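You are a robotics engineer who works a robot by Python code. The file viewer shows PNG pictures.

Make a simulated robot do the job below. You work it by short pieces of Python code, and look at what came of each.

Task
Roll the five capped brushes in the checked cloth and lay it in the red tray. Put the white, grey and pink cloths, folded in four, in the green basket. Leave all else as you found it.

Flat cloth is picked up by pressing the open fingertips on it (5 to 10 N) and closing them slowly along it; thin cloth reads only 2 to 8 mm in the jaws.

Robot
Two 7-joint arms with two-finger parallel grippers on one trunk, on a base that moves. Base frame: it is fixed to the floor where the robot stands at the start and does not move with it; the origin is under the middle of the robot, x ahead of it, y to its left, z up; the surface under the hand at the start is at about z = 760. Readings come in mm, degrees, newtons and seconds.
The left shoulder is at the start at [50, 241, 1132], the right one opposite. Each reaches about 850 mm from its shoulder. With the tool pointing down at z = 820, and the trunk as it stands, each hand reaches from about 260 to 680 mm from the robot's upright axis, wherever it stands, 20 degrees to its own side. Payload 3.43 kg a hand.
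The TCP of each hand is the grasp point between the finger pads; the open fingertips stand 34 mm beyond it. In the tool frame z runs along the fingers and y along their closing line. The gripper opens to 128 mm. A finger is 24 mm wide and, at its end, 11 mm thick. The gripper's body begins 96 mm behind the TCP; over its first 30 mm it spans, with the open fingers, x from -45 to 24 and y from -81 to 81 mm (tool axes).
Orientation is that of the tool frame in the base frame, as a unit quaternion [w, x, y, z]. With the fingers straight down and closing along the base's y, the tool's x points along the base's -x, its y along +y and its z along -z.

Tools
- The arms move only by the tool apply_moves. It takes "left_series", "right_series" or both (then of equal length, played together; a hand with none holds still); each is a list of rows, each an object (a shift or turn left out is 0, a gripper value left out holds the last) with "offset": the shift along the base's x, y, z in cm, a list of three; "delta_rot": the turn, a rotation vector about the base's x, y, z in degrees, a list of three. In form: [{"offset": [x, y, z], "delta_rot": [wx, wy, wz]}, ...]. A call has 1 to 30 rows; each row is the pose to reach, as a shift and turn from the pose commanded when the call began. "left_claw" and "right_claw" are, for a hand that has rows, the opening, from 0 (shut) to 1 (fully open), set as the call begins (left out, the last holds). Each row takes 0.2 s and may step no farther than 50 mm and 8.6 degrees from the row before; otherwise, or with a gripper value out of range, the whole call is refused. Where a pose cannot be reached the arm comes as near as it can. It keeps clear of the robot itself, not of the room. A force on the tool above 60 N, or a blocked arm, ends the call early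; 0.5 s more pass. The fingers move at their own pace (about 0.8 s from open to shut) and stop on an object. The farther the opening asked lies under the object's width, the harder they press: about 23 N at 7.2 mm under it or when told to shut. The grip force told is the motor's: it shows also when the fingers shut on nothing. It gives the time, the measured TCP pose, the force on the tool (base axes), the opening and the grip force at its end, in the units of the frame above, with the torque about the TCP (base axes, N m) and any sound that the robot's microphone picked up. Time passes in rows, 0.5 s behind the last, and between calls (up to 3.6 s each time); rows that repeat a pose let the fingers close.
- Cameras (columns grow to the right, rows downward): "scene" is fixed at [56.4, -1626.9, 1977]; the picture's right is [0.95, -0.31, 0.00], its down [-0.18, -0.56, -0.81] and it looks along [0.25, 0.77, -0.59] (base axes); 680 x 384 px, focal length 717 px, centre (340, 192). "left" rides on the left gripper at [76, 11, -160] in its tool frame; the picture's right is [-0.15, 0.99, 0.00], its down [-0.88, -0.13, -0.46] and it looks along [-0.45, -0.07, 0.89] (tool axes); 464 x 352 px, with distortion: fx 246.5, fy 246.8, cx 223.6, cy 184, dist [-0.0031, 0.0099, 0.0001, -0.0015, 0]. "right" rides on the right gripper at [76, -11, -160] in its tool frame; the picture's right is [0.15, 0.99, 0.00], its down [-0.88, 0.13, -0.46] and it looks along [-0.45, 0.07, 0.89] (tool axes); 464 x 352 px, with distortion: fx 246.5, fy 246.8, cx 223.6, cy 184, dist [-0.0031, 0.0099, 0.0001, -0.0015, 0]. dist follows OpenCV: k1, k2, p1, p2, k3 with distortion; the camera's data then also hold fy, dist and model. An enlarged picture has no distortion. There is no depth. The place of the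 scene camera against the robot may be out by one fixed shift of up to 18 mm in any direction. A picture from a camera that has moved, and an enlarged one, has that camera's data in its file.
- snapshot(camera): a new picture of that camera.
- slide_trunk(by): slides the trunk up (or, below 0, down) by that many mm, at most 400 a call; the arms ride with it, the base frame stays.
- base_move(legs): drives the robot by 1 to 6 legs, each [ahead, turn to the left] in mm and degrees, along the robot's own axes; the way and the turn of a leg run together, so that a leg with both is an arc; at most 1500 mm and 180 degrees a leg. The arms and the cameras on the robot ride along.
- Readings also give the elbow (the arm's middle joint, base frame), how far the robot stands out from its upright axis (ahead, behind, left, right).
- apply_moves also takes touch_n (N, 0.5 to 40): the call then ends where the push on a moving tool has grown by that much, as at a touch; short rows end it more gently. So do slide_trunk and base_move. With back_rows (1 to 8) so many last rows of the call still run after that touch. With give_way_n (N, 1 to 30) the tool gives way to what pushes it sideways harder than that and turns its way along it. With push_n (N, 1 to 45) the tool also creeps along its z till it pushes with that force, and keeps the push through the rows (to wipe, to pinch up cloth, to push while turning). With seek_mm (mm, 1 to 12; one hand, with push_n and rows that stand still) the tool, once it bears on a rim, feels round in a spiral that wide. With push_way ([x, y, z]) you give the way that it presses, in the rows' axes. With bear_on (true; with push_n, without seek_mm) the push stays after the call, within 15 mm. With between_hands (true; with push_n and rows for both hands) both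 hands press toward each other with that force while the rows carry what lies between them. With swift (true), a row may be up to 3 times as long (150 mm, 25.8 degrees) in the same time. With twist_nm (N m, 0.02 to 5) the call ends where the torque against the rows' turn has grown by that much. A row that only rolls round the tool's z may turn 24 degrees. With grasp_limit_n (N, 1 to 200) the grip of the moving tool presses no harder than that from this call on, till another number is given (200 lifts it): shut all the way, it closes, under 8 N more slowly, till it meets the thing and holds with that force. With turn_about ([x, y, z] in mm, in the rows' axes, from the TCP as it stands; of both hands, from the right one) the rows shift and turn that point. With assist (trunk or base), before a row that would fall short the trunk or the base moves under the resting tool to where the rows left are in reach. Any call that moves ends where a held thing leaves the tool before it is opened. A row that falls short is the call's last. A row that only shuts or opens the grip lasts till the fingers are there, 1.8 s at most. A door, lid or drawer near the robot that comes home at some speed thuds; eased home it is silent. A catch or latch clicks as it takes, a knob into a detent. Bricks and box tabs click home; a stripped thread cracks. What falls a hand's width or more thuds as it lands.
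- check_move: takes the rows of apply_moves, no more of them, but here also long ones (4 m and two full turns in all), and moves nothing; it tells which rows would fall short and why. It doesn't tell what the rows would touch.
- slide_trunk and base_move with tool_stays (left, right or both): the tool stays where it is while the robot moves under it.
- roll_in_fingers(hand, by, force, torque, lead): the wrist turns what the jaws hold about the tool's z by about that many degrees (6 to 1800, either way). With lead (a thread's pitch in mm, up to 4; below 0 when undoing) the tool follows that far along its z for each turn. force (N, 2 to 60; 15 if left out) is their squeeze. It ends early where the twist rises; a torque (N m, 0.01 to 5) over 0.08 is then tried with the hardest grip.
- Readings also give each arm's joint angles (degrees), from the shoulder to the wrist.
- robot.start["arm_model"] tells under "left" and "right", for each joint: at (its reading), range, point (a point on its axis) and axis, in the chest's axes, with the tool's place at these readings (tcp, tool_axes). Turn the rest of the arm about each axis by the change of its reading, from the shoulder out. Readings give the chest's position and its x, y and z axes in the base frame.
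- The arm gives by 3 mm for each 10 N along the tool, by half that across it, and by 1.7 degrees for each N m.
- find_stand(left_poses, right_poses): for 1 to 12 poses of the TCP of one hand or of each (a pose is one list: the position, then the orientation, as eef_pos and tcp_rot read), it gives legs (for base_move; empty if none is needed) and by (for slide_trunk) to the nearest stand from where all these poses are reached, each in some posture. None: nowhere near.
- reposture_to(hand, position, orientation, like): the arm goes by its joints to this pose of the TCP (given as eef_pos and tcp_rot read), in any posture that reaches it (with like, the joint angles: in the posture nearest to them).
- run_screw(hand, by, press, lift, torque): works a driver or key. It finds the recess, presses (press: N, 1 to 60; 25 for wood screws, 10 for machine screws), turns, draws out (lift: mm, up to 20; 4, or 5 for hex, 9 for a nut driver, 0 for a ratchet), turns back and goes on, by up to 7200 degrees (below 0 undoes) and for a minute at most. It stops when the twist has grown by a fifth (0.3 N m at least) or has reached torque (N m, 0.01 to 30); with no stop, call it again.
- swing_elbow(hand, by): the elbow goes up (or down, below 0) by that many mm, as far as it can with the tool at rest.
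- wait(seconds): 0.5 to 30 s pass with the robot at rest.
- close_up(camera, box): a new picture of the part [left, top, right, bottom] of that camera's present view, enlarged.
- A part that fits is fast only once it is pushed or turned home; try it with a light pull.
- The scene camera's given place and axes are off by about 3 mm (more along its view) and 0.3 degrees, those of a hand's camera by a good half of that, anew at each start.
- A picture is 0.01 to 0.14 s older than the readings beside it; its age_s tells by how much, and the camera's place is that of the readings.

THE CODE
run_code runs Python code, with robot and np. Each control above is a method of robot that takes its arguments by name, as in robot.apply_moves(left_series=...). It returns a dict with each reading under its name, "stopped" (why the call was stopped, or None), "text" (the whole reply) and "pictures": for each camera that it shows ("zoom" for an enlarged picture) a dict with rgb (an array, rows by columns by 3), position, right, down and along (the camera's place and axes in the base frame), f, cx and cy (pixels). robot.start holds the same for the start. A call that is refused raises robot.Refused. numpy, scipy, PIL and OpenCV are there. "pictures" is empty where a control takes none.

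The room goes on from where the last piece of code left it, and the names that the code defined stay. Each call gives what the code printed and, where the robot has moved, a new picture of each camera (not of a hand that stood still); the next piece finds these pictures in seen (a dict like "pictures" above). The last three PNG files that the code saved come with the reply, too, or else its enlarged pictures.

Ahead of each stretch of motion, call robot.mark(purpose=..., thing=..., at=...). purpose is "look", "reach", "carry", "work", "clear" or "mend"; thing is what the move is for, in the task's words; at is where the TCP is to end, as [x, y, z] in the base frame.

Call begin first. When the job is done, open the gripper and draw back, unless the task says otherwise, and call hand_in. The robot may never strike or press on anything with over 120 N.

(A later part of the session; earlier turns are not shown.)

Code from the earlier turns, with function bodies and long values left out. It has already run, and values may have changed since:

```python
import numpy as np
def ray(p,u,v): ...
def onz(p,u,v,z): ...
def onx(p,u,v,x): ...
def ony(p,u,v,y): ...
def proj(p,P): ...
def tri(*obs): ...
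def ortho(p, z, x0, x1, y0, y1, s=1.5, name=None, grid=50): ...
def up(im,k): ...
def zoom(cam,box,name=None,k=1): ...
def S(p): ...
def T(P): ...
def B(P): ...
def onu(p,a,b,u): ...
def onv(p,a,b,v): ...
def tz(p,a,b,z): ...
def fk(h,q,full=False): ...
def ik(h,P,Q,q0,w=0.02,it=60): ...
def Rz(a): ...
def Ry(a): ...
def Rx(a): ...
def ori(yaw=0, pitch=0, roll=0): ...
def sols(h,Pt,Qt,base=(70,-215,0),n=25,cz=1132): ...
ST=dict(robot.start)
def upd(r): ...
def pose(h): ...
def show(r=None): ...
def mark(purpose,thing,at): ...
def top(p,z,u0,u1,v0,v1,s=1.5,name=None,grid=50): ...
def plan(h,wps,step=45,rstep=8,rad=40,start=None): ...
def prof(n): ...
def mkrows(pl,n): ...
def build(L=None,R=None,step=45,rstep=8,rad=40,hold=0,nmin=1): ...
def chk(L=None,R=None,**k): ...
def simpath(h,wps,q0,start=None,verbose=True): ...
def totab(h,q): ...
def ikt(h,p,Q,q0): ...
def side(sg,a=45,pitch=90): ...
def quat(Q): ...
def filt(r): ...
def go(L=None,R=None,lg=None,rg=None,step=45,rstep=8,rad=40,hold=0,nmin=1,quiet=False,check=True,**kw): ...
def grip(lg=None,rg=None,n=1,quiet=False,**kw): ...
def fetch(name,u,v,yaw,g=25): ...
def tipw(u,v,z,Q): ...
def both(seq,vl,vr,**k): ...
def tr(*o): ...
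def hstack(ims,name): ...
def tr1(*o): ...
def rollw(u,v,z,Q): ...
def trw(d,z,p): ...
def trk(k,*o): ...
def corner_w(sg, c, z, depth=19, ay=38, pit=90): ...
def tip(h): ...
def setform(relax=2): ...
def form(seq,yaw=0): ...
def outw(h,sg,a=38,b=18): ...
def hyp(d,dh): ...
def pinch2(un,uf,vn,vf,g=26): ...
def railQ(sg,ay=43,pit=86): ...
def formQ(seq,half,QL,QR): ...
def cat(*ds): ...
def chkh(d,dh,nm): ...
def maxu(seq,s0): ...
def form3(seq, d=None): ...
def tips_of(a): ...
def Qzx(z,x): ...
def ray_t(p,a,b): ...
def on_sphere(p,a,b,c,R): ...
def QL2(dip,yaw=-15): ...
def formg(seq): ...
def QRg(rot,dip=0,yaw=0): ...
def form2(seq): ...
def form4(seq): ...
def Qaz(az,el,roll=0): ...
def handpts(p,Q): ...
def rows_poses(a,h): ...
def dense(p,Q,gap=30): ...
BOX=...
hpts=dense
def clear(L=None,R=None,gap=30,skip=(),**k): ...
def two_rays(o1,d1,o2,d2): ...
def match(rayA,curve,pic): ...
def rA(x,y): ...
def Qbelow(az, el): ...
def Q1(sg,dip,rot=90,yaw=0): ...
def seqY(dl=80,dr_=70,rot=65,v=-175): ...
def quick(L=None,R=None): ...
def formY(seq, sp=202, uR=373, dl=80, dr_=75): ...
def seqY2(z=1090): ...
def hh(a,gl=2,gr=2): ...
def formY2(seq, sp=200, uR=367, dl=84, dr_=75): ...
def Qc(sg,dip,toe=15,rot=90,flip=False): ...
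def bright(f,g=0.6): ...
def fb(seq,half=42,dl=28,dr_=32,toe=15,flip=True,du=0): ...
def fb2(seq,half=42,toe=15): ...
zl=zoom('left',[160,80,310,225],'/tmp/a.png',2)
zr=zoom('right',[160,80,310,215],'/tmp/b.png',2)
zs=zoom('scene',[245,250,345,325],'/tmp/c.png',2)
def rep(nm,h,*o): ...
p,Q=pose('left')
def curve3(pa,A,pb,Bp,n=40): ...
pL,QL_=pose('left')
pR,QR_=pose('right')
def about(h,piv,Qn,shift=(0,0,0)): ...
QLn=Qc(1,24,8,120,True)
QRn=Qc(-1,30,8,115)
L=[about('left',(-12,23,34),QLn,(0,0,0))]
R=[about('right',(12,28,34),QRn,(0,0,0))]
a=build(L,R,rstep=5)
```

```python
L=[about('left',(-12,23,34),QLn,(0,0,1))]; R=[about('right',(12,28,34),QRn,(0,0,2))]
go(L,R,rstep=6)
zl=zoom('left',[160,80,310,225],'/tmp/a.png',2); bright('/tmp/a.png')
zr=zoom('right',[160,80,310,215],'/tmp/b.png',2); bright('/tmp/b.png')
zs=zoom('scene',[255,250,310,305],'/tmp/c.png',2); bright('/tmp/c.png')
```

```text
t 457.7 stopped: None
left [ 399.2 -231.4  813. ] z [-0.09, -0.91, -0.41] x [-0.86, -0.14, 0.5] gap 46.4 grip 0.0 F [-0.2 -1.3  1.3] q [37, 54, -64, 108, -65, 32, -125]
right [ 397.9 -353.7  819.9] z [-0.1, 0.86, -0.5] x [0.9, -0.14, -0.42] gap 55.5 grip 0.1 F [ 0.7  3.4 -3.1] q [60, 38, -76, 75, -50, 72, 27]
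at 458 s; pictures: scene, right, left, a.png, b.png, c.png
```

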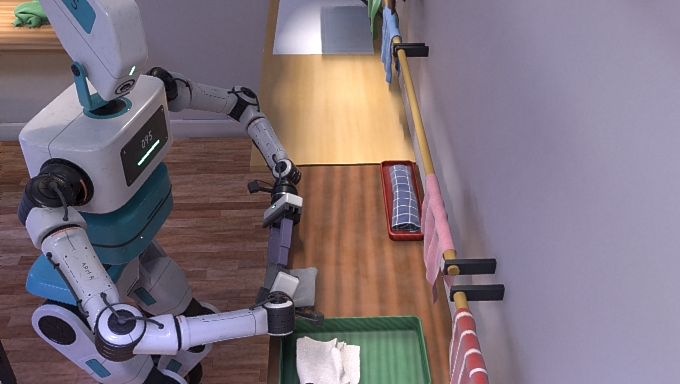

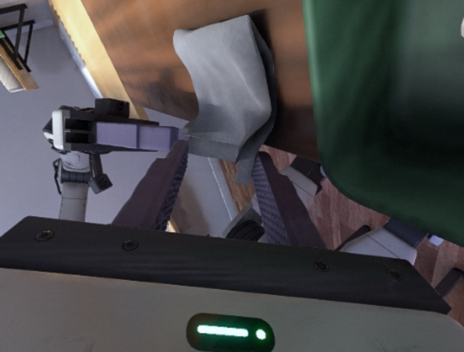

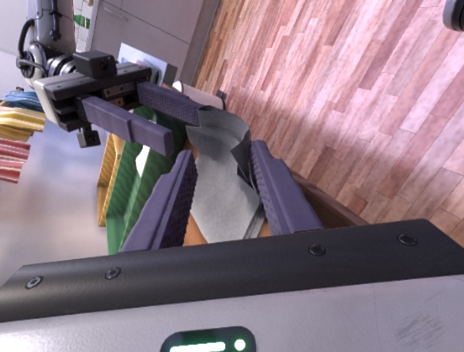

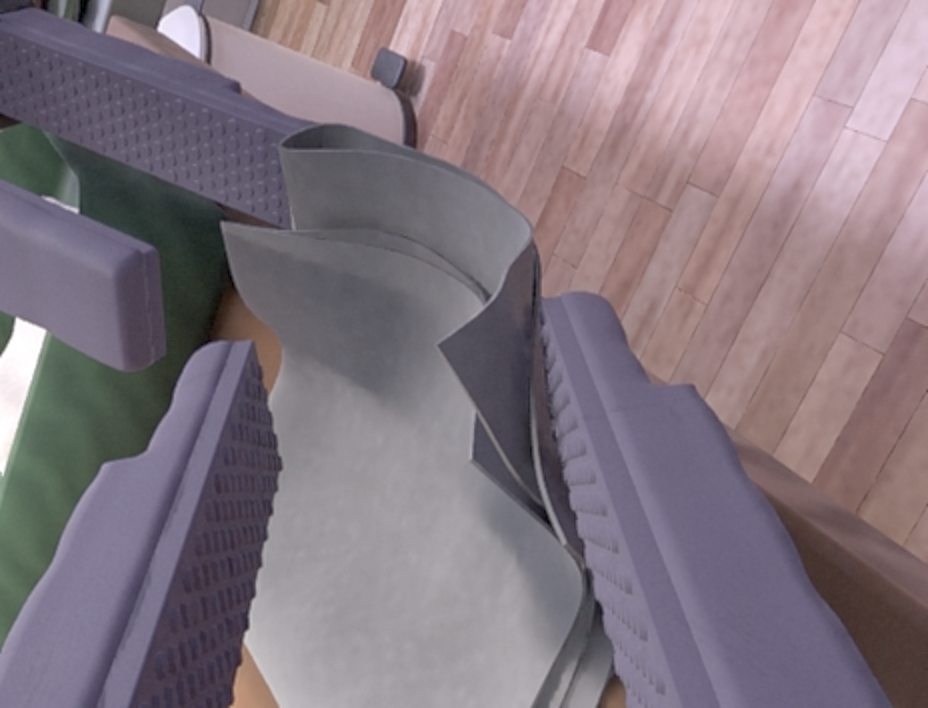

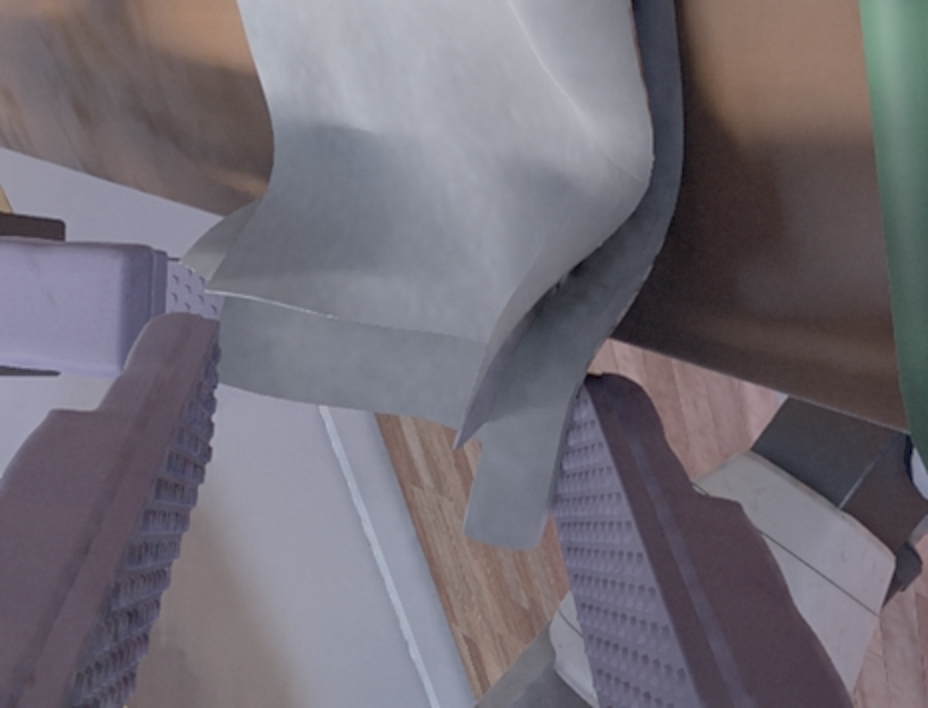

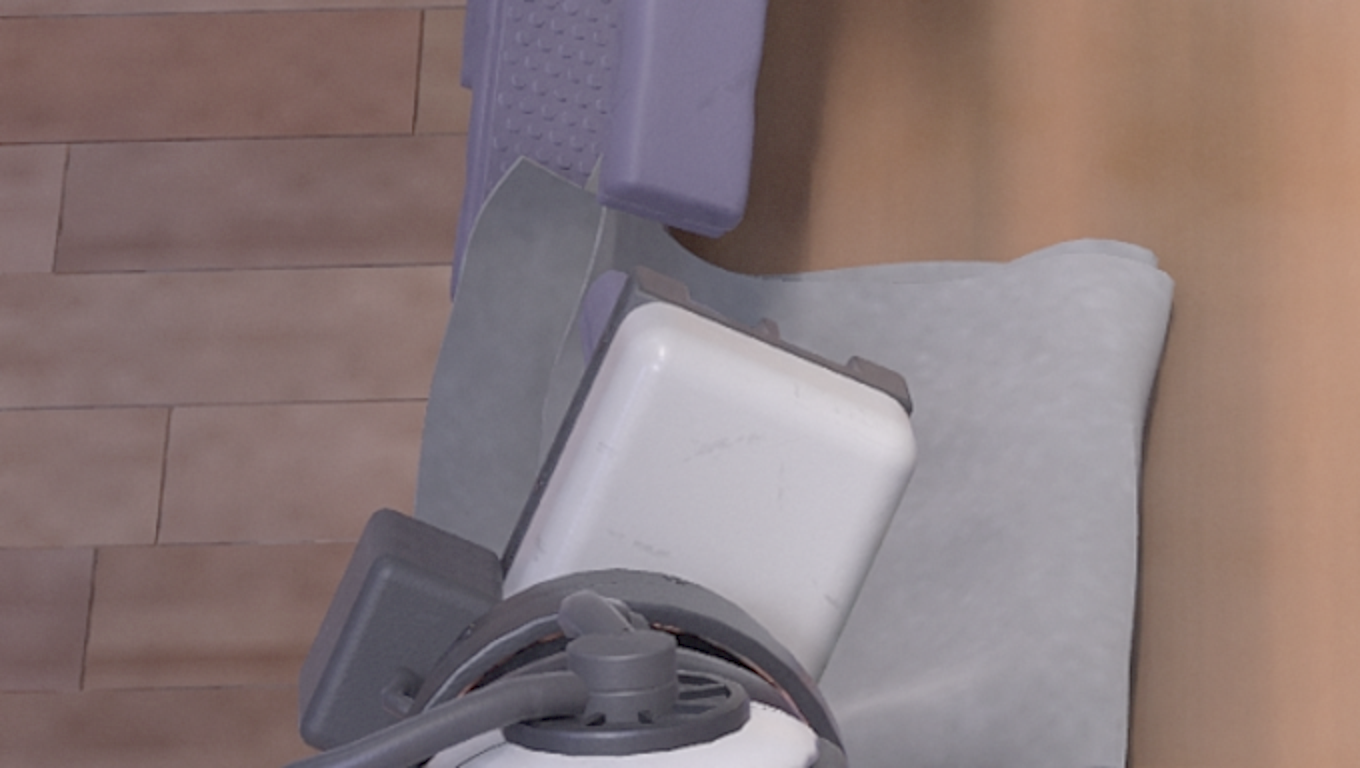

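```python
rep('top','left',(zr,207,290),(zl,472,460)); rep('top s','left',(S(zs),600,157),(zl,472,460)); rep('2nd','left',(S(zs),521,157),(zl,439,345))
rep('top fold','right',(zr,457,446),(zl,222,222)); rep('low fold','right',(zr,465,540),(zl,281,146)); rep('low loop','right',(zr,538,547),(zl,325,124))
```

```text
top [ 397.4 -235.3  799.5] [0.7, 0.7] tool left [-4.6  9.7  9.3]
top s [ 395.5 -235.   799.9] [1.0, 1.0] tool left [-2.8 10.5  9. ]
2nd [ 382.  -243.9  808. ] [0.6, 0.6] tool left [13.9  7.6 15. ]
top fold [ 396.1 -344.5  806.8] [1.5, 1.5] tool right [ 2.6  6.2 14.7]
low fold [ 374.1 -332.8  804.9] [0.7, 0.7] tool right [-18.   11.3  27.9]
low loop [ 367.7 -337.1  795. ] [1.3, 1.3] tool right [-19.   23.7  29.8]
at 458 s; pictures: none, as the robot has not moved
```

```python
grip(0,0,n=4)
zl=zoom('left',[160,80,290,205],'/tmp/a.png',2); bright('/tmp/a.png')
zr=zoom('right',[160,80,290,195],'/tmp/b.png',2); bright('/tmp/b.png')
```

```text
t 459.3 stopped: None
left [ 398.9 -231.5  812. ] z [-0.09, -0.91, -0.41] x [-0.86, -0.14, 0.5] gap 2.7 grip 22.8 F [ 0.  -1.1  1.1] q [37, 53, -64, 108, -65, 32, -125]
right [ 397.7 -353.7  819.7] z [-0.1, 0.86, -0.5] x [0.9, -0.14, -0.42] gap 2.7 grip 22.6 F [ 0.6  3.7 -2.5] q [60, 38, -76, 75, -50, 72, 27]
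at 459 s; pictures: scene, right, left, a.png, b.png
```

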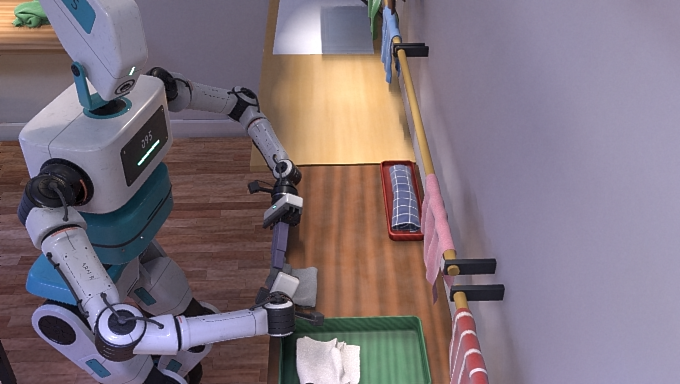

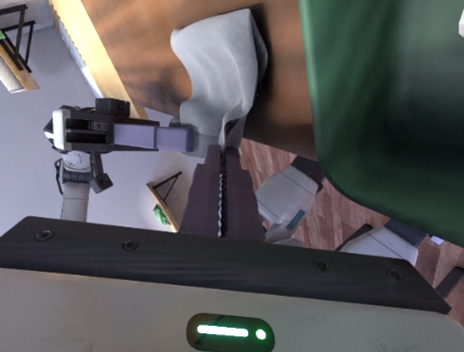

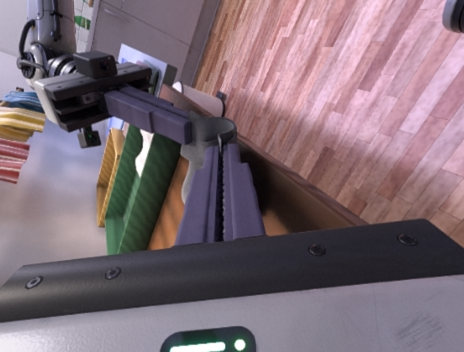

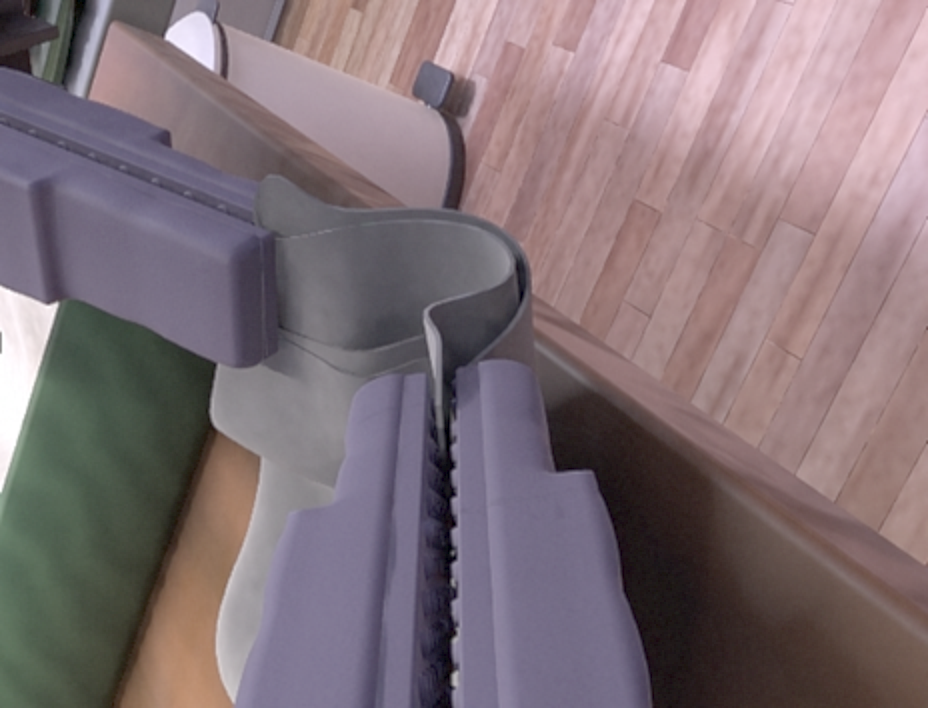

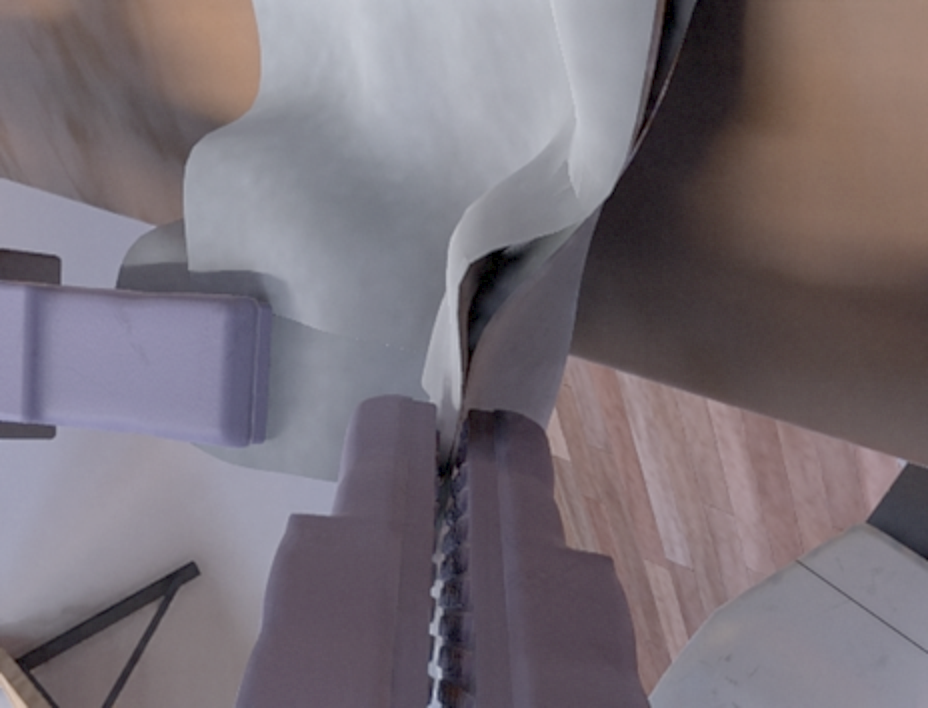

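```python
def fc(seq,half=38,toe=8):
    return dict(L=[tipw(u,v+half,z,Qc(1,dl,toe,rot,True)) for u,v,z,rot,dl,dr_ in seq],R=[tipw(u,v-half,z,Qc(-1,dr_,toe,rot)) for u,v,z,rot,dl,dr_ in seq])
f=fc([(412,-295,830,122,26,31),(440,-300,895,125,32,34)])
clear(**f,gap=2); mark('carry','grey cloth',f['R'][-1][0])
go(**f,step=16)
zs=zoom('scene',[255,215,345,315],'/tmp/c.png',2); bright('/tmp/c.png')
```

```text
left {'table': (27, 1)}
right {'table': (42, 1), 'bkL': (37, 1), 'bkN': (10, 1)}
t 461.6 stopped: None
left [ 447.1 -233.3  912.8] z [-0.21, -0.84, -0.51] x [-0.81, -0.14, 0.56] gap 2.7 grip 22.8 F [-0.2 -1.7  0.2] q [57, 50, -63, 102, -63, 54, -106]
right [ 447.9 -365.9  912.6] z [-0.23, 0.82, -0.53] x [0.81, -0.14, -0.57] gap 2.7 grip 22.4 F [ 1.5  3.2 -4.3] q [75, 26, -77, 56, -46, 91, 38]
at 462 s; pictures: scene, right, left, c.png
```

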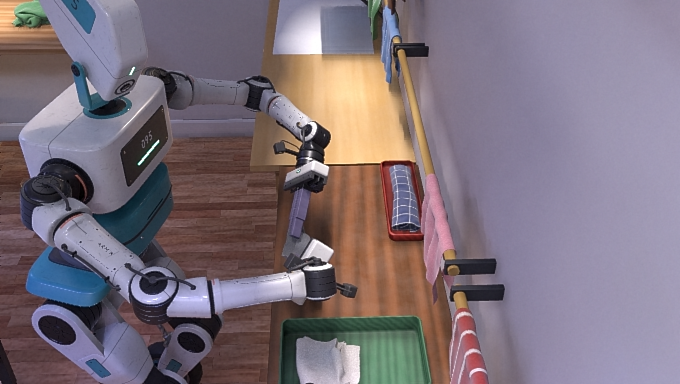

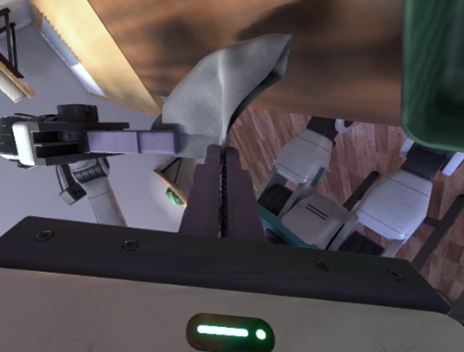

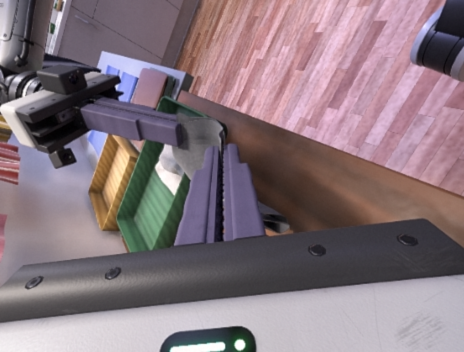

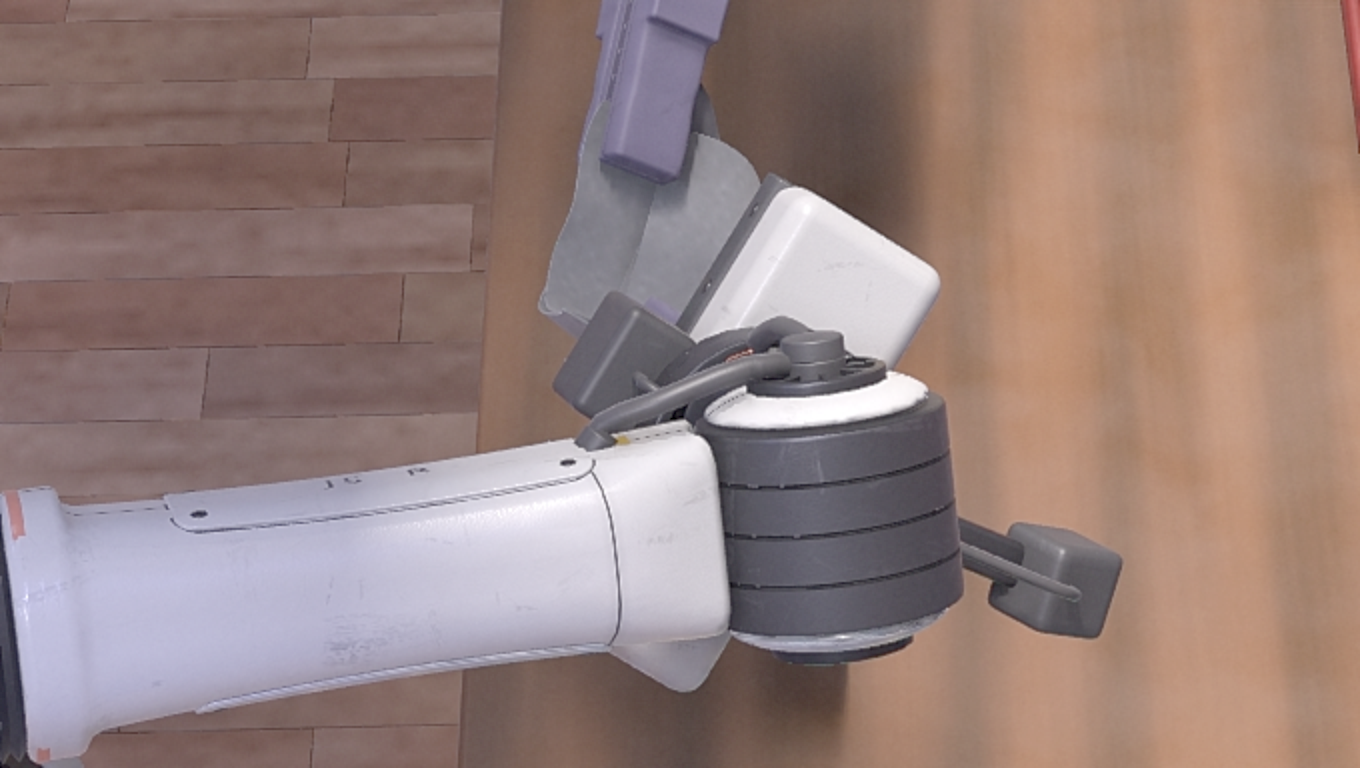

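```python
hd=np.radians(-15.7)
for fw in(115,135):
    dB=fw*np.array([np.cos(hd),np.sin(hd),0])
    sq=[(570,-400,930,100,42,42),(620,-533,930,80,50,50),(660,-533,860,70,55,55),(640,-533,815,72,57,57),(598,-533,779,80,57,57),(592,-533,860,75,57,57)]
    f=fc([(u-dB[0],v-dB[1],z,r,a_,b_) for u,v,z,r,a_,b_ in sq]); print(fw,quick(**f)[:400])
def clr(W,gap=2):
    res={}
    for i,(p,Q) in enumerate(W):
        w=hpts(p,Q,gap)
        for n,(lo,hi) in BOX.items():
            d=np.linalg.norm(np.maximum(np.maximum(np.array(lo)-w,w-np.array(hi)),0),axis=1).min()
            if d<res.get(n,(45,))[0]: res[n]=(round(float(d)),i)
    return res
f=fc(sq); print(clr(f['L'],14),clr(f['R'],14))
dB=115*np.array([np.cos(hd),np.sin(hd),0]); print(clr([(pose(h)[0]+dB*k,pose(h)[1]) for h in('left','right') for k in(0.5,1)]))
```

```text
115 every row is in reach
135 every row is in reach
{'table': (7, 4), 'bkL': (14, 4)} {'pink': (26, 0), 'stripe': (8, 2), 'table': (7, 4), 'bkR': (16, 4)}
{'pink': (34, 3)}
at 462 s; pictures: scene
```

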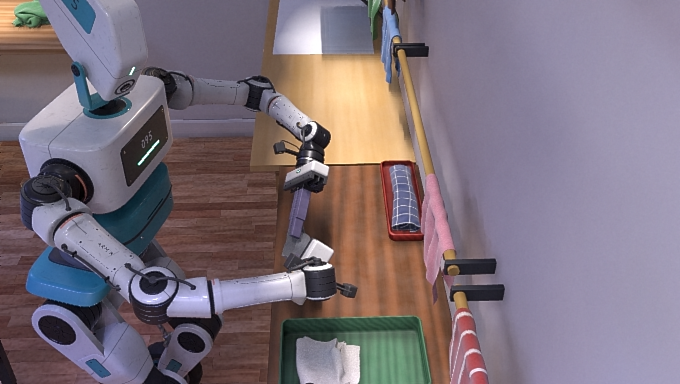

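```python
mark('carry','grey cloth',pose('right')[0]+dB)
r=upd(robot.base_move(legs=[[115,0]])); show(r); filt(r); print(ST['robot x, y, heading'],T(np.r_[ST['robot x, y, heading'][:2],0]))
sq=[(565,-400,925,98,42,42),(612,-520,925,68,50,50),(645,-533,885,55,55,55)]
f=fc(sq); a=build(**f,step=32); print(len(a['left_series']),robot.check_move(**a)['text'][:300]); clear(**f,gap=2,step=15)
```

```text
t 463.1 stopped: None
left [ 557.1 -262.8  912.3] z [-0.21, -0.84, -0.51] x [-0.81, -0.14, 0.57] gap 2.7 grip 22.8 F [0.6 0.3 0.3] q [57, 50, -63, 102, -63, 54, -106]
right [ 557.7 -395.8  912.4] z [-0.23, 0.82, -0.53] x [0.81, -0.14, -0.57] gap 2.7 grip 23.6 F [ 3.5  3.  -1.1] q [75, 26, -77, 56, -46, 91, 38]
[40.2, -222.1, -31.2] [  99.2 -202.8    0. ]
11 every row is in reach
left {}
right {'pink': (12, 2)}
at 463 s; pictures: scene, right, left
```

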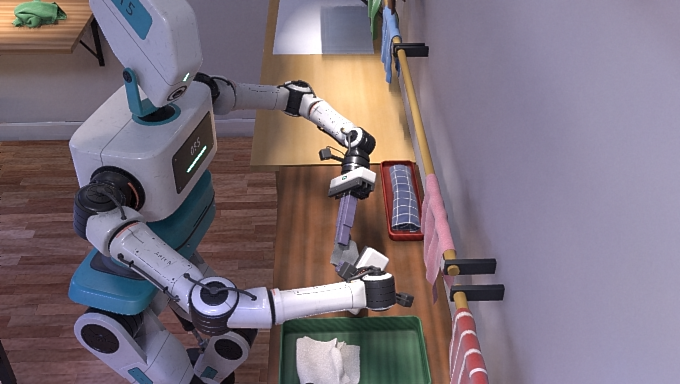

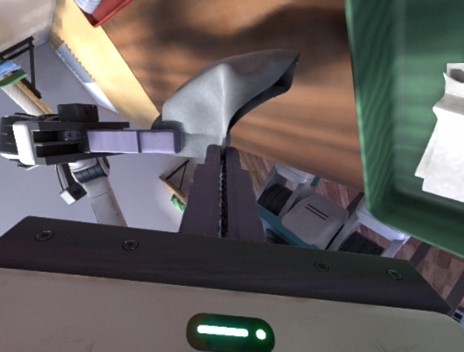

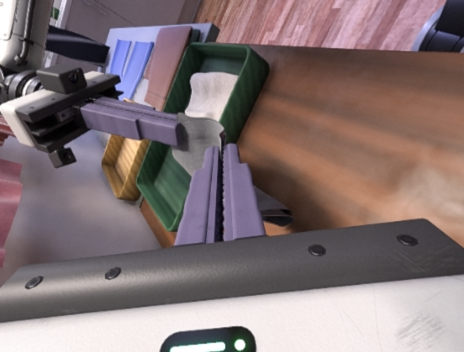

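```python
sq=[(535,-360,922,95,38,38),(570,-450,928,72,46,46),(612,-525,922,60,52,52),(640,-533,880,55,55,55)]
f=fc(sq); a=build(**f,step=32); print(len(a['left_series']),robot.check_move(**a)['text'][:300]); clear(**f,gap=2,step=15)
mark('carry','grey cloth',f['R'][-1][0])
go(**f,step=30,rstep=7)
zs=zoom('scene',[270,280,440,384],'/tmp/c.png',2); bright('/tmp/c.png')
```

```text
12 every row is in reach
left {}
right {'pink': (24, 1)}
t 468.1 stopped: None
left [ 621.7 -476.2  901.5] z [0.54, -0.57, -0.62] x [-0.81, -0.14, -0.57] gap 2.7 grip 22.8 F [-0.1 -1.   0. ] q [76, 8, -86, 88, -147, 60, -76]
right [ 621.7 -590.2  901.2] z [0.53, 0.57, -0.62] x [0.81, -0.14, 0.57] gap 2.7 grip 22.9 F [0.1 4.4 1.3] q [65, 53, -64, 76, -66, 56, -12]
at 468 s; pictures: scene, right, left, c.png
```

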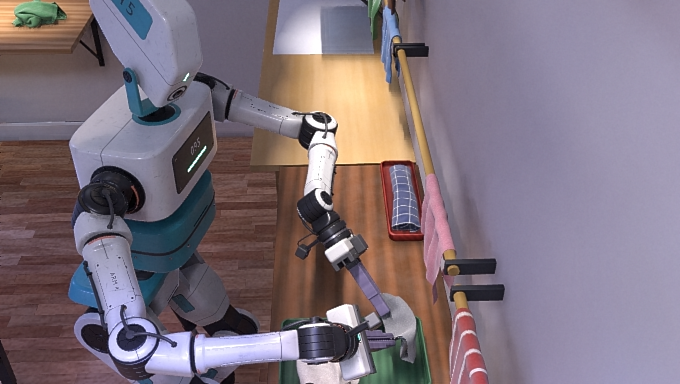

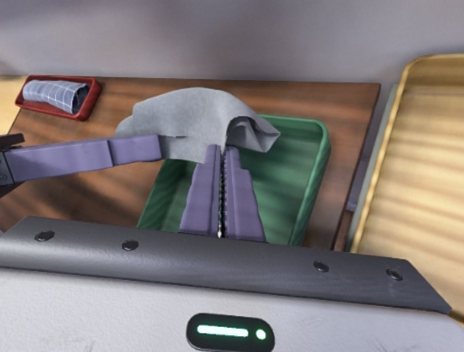

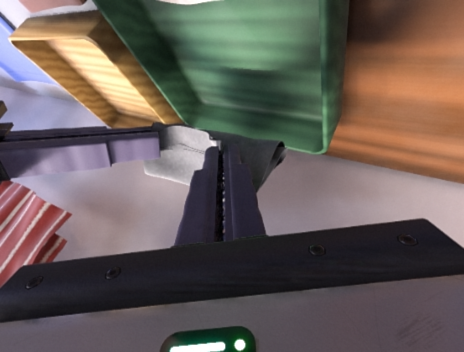

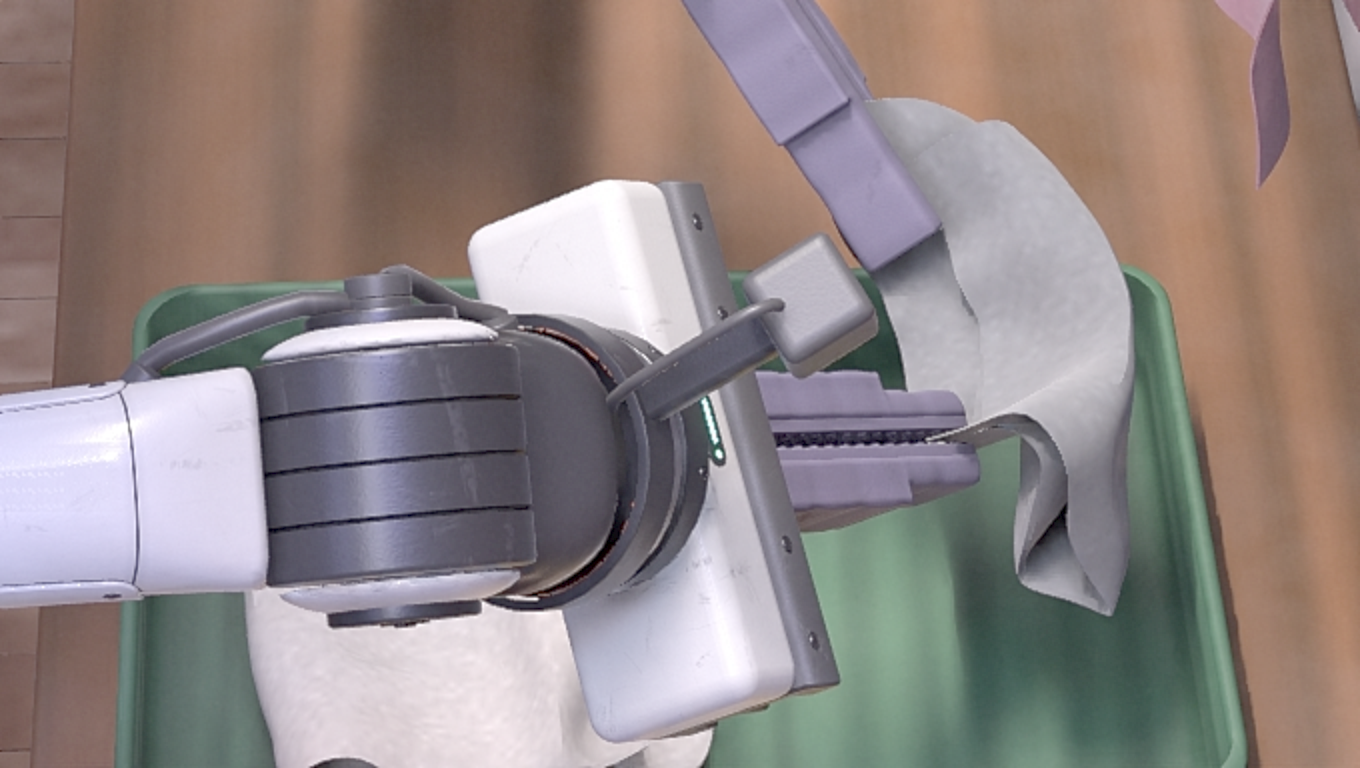

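```python
zr=zoom('right',[100,70,350,220],'/tmp/b.png',2); bright('/tmp/b.png')
zl=zoom('left',[130,40,360,220],'/tmp/a.png',2); bright('/tmp/a.png')
```

```text
at 468 s; pictures: b.png, a.png
```

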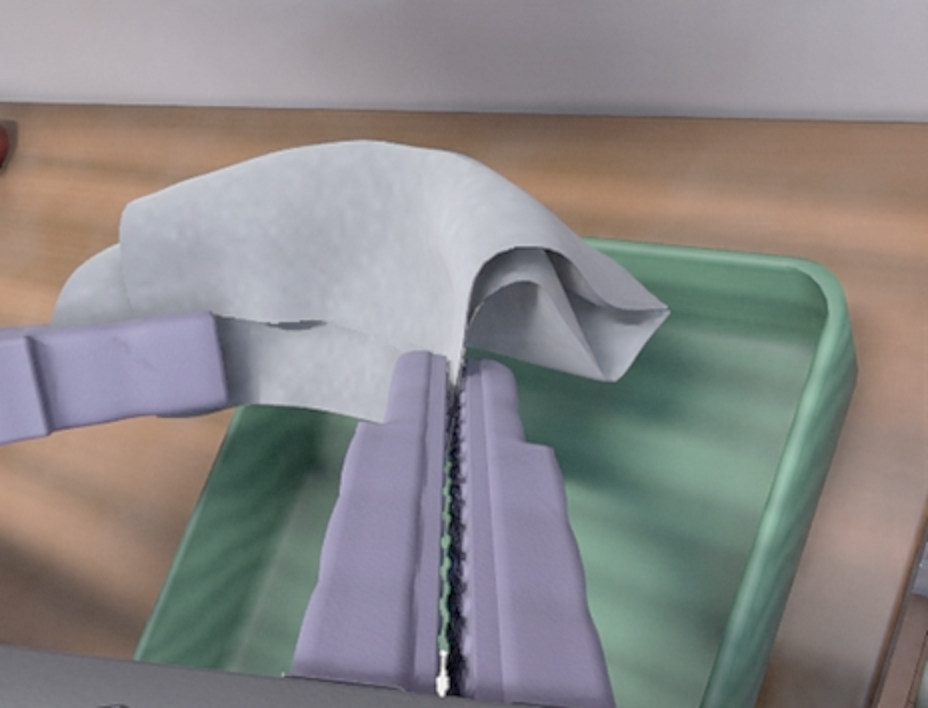

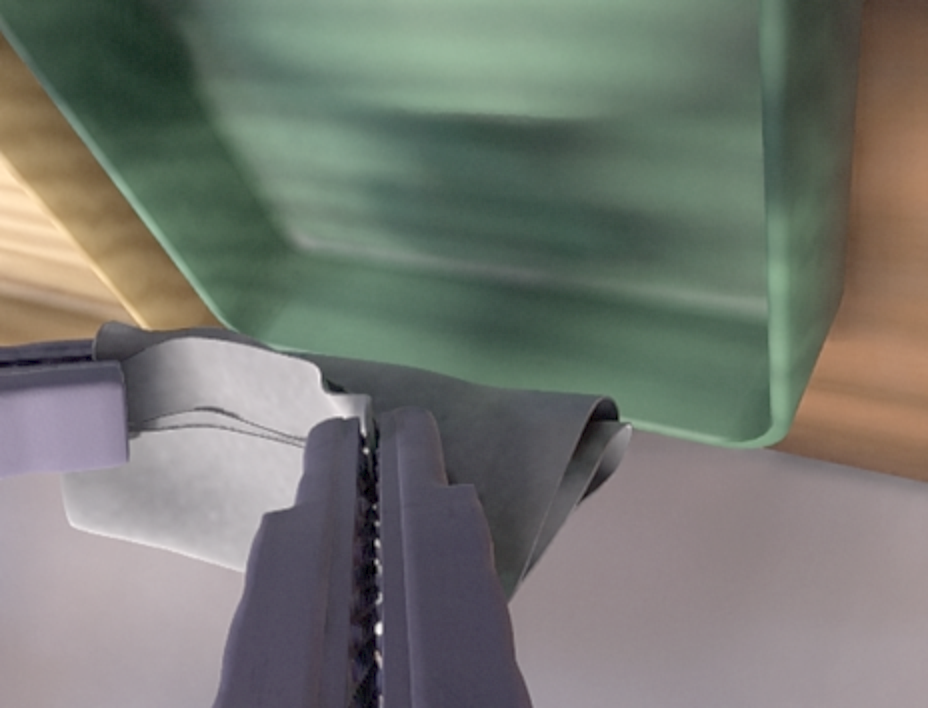

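```python
print('fold R',tr((S(zs),1110,615),(zr,670,311)),tr((S(zs),1022,583),(zr,615,381)))
print('fold L',[np.round(onu(zl,615/2,405/2,u),1) for u in(665,675,685)])
print('floor far edge',tz(zl,305/2,248/2,763),tz(zl,750/2,305/2,763))
print('rim far',tz(zl,240/2,335/2,806),tz(zl,765/2,443/2,806),'rim left',tz(zl,775/2,100/2,806),'rim right',tz(zl,100/2,140/2,806), tz(zr,830/2,275/2,806),tz(zr,745/2,640/2,806),tz(zr,140/2,650/2,806))
print(tip('left'),tip('right'))
pl_=robot.snapshot(camera='left')['pictures']['left']; print('white far edge', [np.round(tz(pl_,a,b,765),1) for a,b in((170,1),(190,4),(215,1))])
```

```text
fold R (array([ 689.2, -592.5,  834.1]), [3.0, 3.0]) (array([ 664.9, -587.4,  841.7]), [2.6, 2.6])
fold L [array([ 665. , -462.2,  837.1]), array([ 675. , -466.3,  830.9]), array([ 685. , -470.3,  824.8])]
floor far edge [ 720.3 -625.4  763. ] [ 717.5 -458.5  763. ]
rim far [ 719.9 -630.4  806. ] [ 719.5 -440.   806. ] rim left [ 607.1 -435.8  806. ] rim right [ 629.6 -628.5  806. ] [ 722. -620.  806.] [ 617.5 -629.1  806. ] [ 545.7 -429.2  806. ]
[ 639.9 -495.5  880.3] [ 639.9 -570.9  880. ]
white far edge [array([ 577.3, -590.6,  765. ]), array([ 581.8, -568.5,  765. ]), array([ 581.6, -540.1,  765. ])]
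at 468 s; pictures: none, as the robot has not moved
```

```python
sq=[(660,-533,845,55,55,55),(664,-533,813,56,55,55),(645,-533,805,66,56,56),(620,-533,793,78,57,57),(601,-533,778,86,57,57)]
f=fc(sq,half=40); a=build(**f,step=14,rad=8); print(len(a['left_series']),robot.check_move(**a)['text'][:300]); clear(**f,gap=3,step=8,rad=8)
```

```text
11 every row is in reach
left {'bkL': (16, 16), 'bkF': (43, 9), 'table': (10, 18)}
right {'bkR': (18, 16), 'bkF': (43, 9), 'table': (10, 18), 'stripe': (29, 18)}
at 468 s; pictures: scene
```

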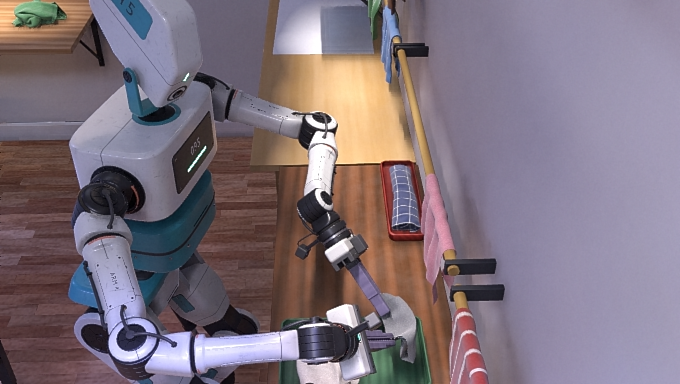

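```python
mark('carry','grey cloth',f['R'][-1][0])
go(**f,step=13,rad=8,rstep=5)
zr=zoom('right',[100,0,350,220],'/tmp/b.png',2); bright('/tmp/b.png')
zs=zoom('scene',[320,300,440,384],'/tmp/c.png',2); bright('/tmp/c.png')
```

```text
t 471.2 stopped: None
left [ 596.7 -475.   807.2] z [0.14, -0.54, -0.83] x [-0.99, -0.14, -0.07] gap 2.7 grip 23.1 F [ 1.  -1.6  2.7] q [70, 4, -82, 69, -113, 54, -93]
right [ 596.5 -591.3  807.8] z [0.14, 0.54, -0.83] x [0.99, -0.14, 0.08] gap 2.7 grip 23.3 F [2.1 4.4 1.8] q [71, 38, -74, 51, -70, 78, -2]
at 471 s; pictures: scene, right, left, b.png, c.png
```

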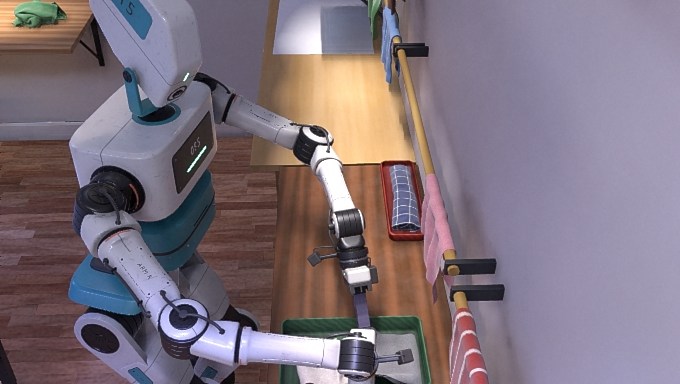

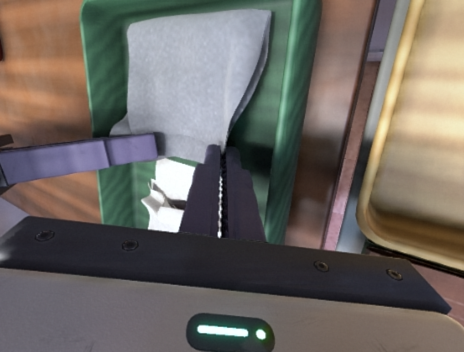

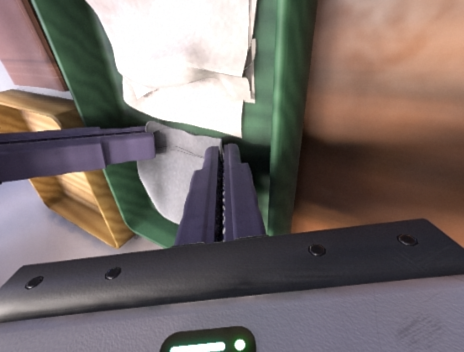

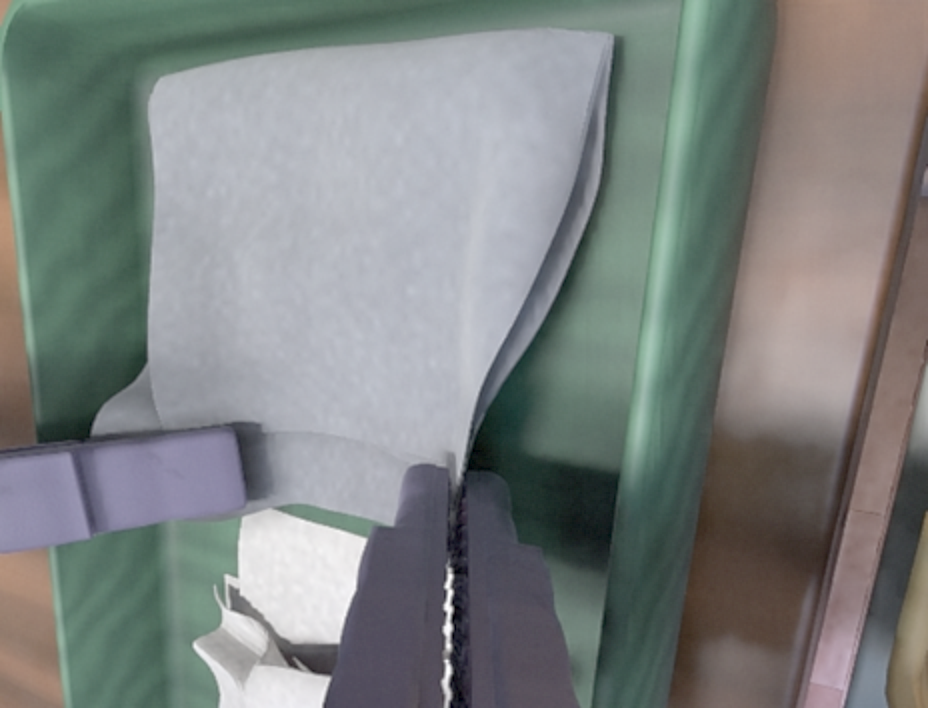

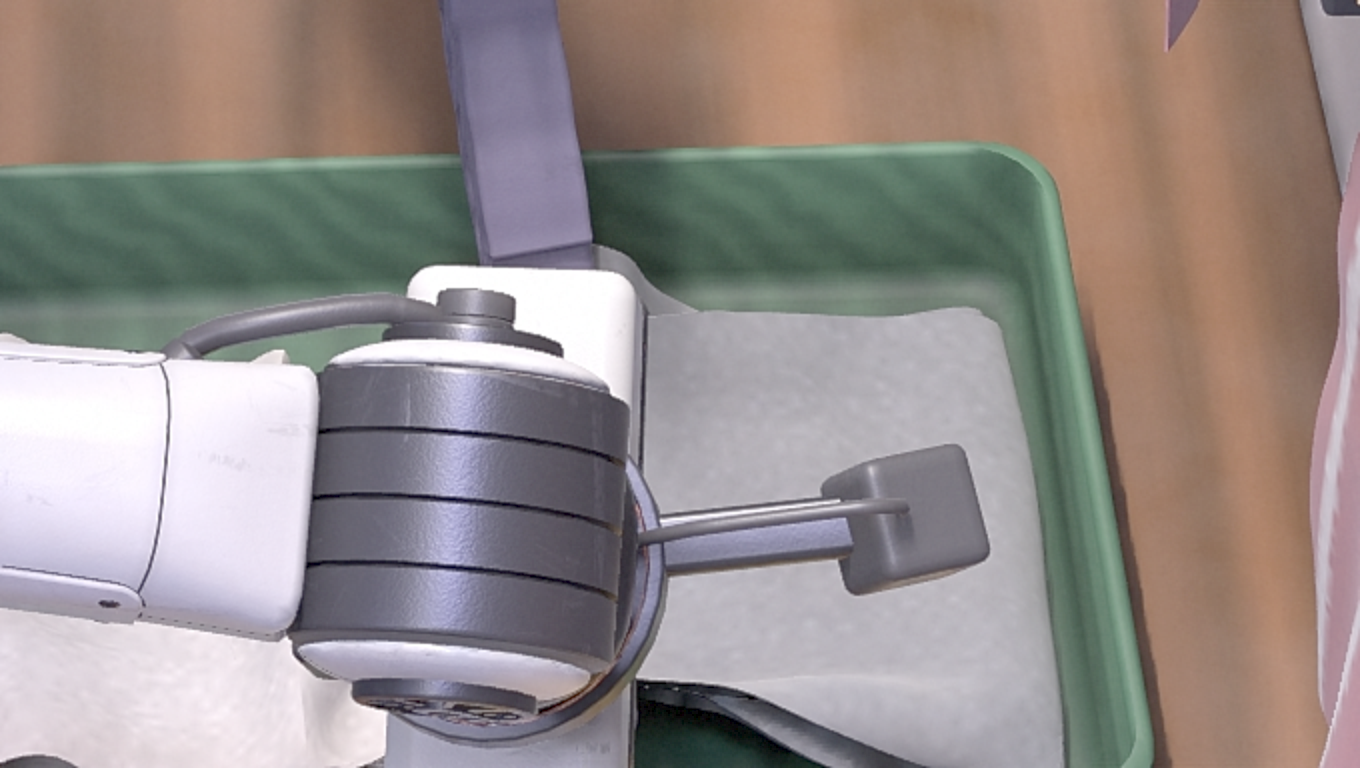

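```python
pL,QL_=pose('left'); pR,QR_=pose('right')
L=[(pL-30*QL_[:,2]+np.array([0,3,0]),QL_),(pL-75*QL_[:,2]+np.array([-25,8,0]),Ry(-15)@QL_)]
R=[(pR-30*QR_[:,2]+np.array([0,-3,0]),QR_),(pR-75*QR_[:,2]+np.array([-25,-8,0]),Ry(-15)@QR_)]
clear(L,R,gap=15,step=8,rad=10)
mark('clear','grey cloth',R[-1][0]); grip(15,15,n=2,quiet=True)
go(L,R,step=18,rad=10)
zr=zoom('right',[80,20,330,240],'/tmp/b.png',2); bright('/tmp/b.png')
zs=zoom('scene',[320,300,440,384],'/tmp/c.png',2); bright('/tmp/c.png')
```

```text
left {'table': (11, 1), 'bkL': (4, 3)}
right {'table': (12, 1), 'bkR': (5, 3), 'stripe': (29, 1)}
t 474.0 stopped: None
left [ 562.  -426.7  870.1] z [0.35, -0.54, -0.77] x [-0.94, -0.14, -0.32] gap 14.8 grip 0.0 F [-0.  -0.6 -0.7] q [74, 16, -86, 100, -133, 63, -72]
right [ 561.2 -639.1  870.3] z [0.35, 0.54, -0.77] x [0.93, -0.14, 0.33] gap 14.8 grip 0.0 F [ 0.4  0.4 -0.9] q [69, 57, -70, 73, -65, 69, -7]
at 474 s; pictures: scene, right, left, b.png, c.png
```

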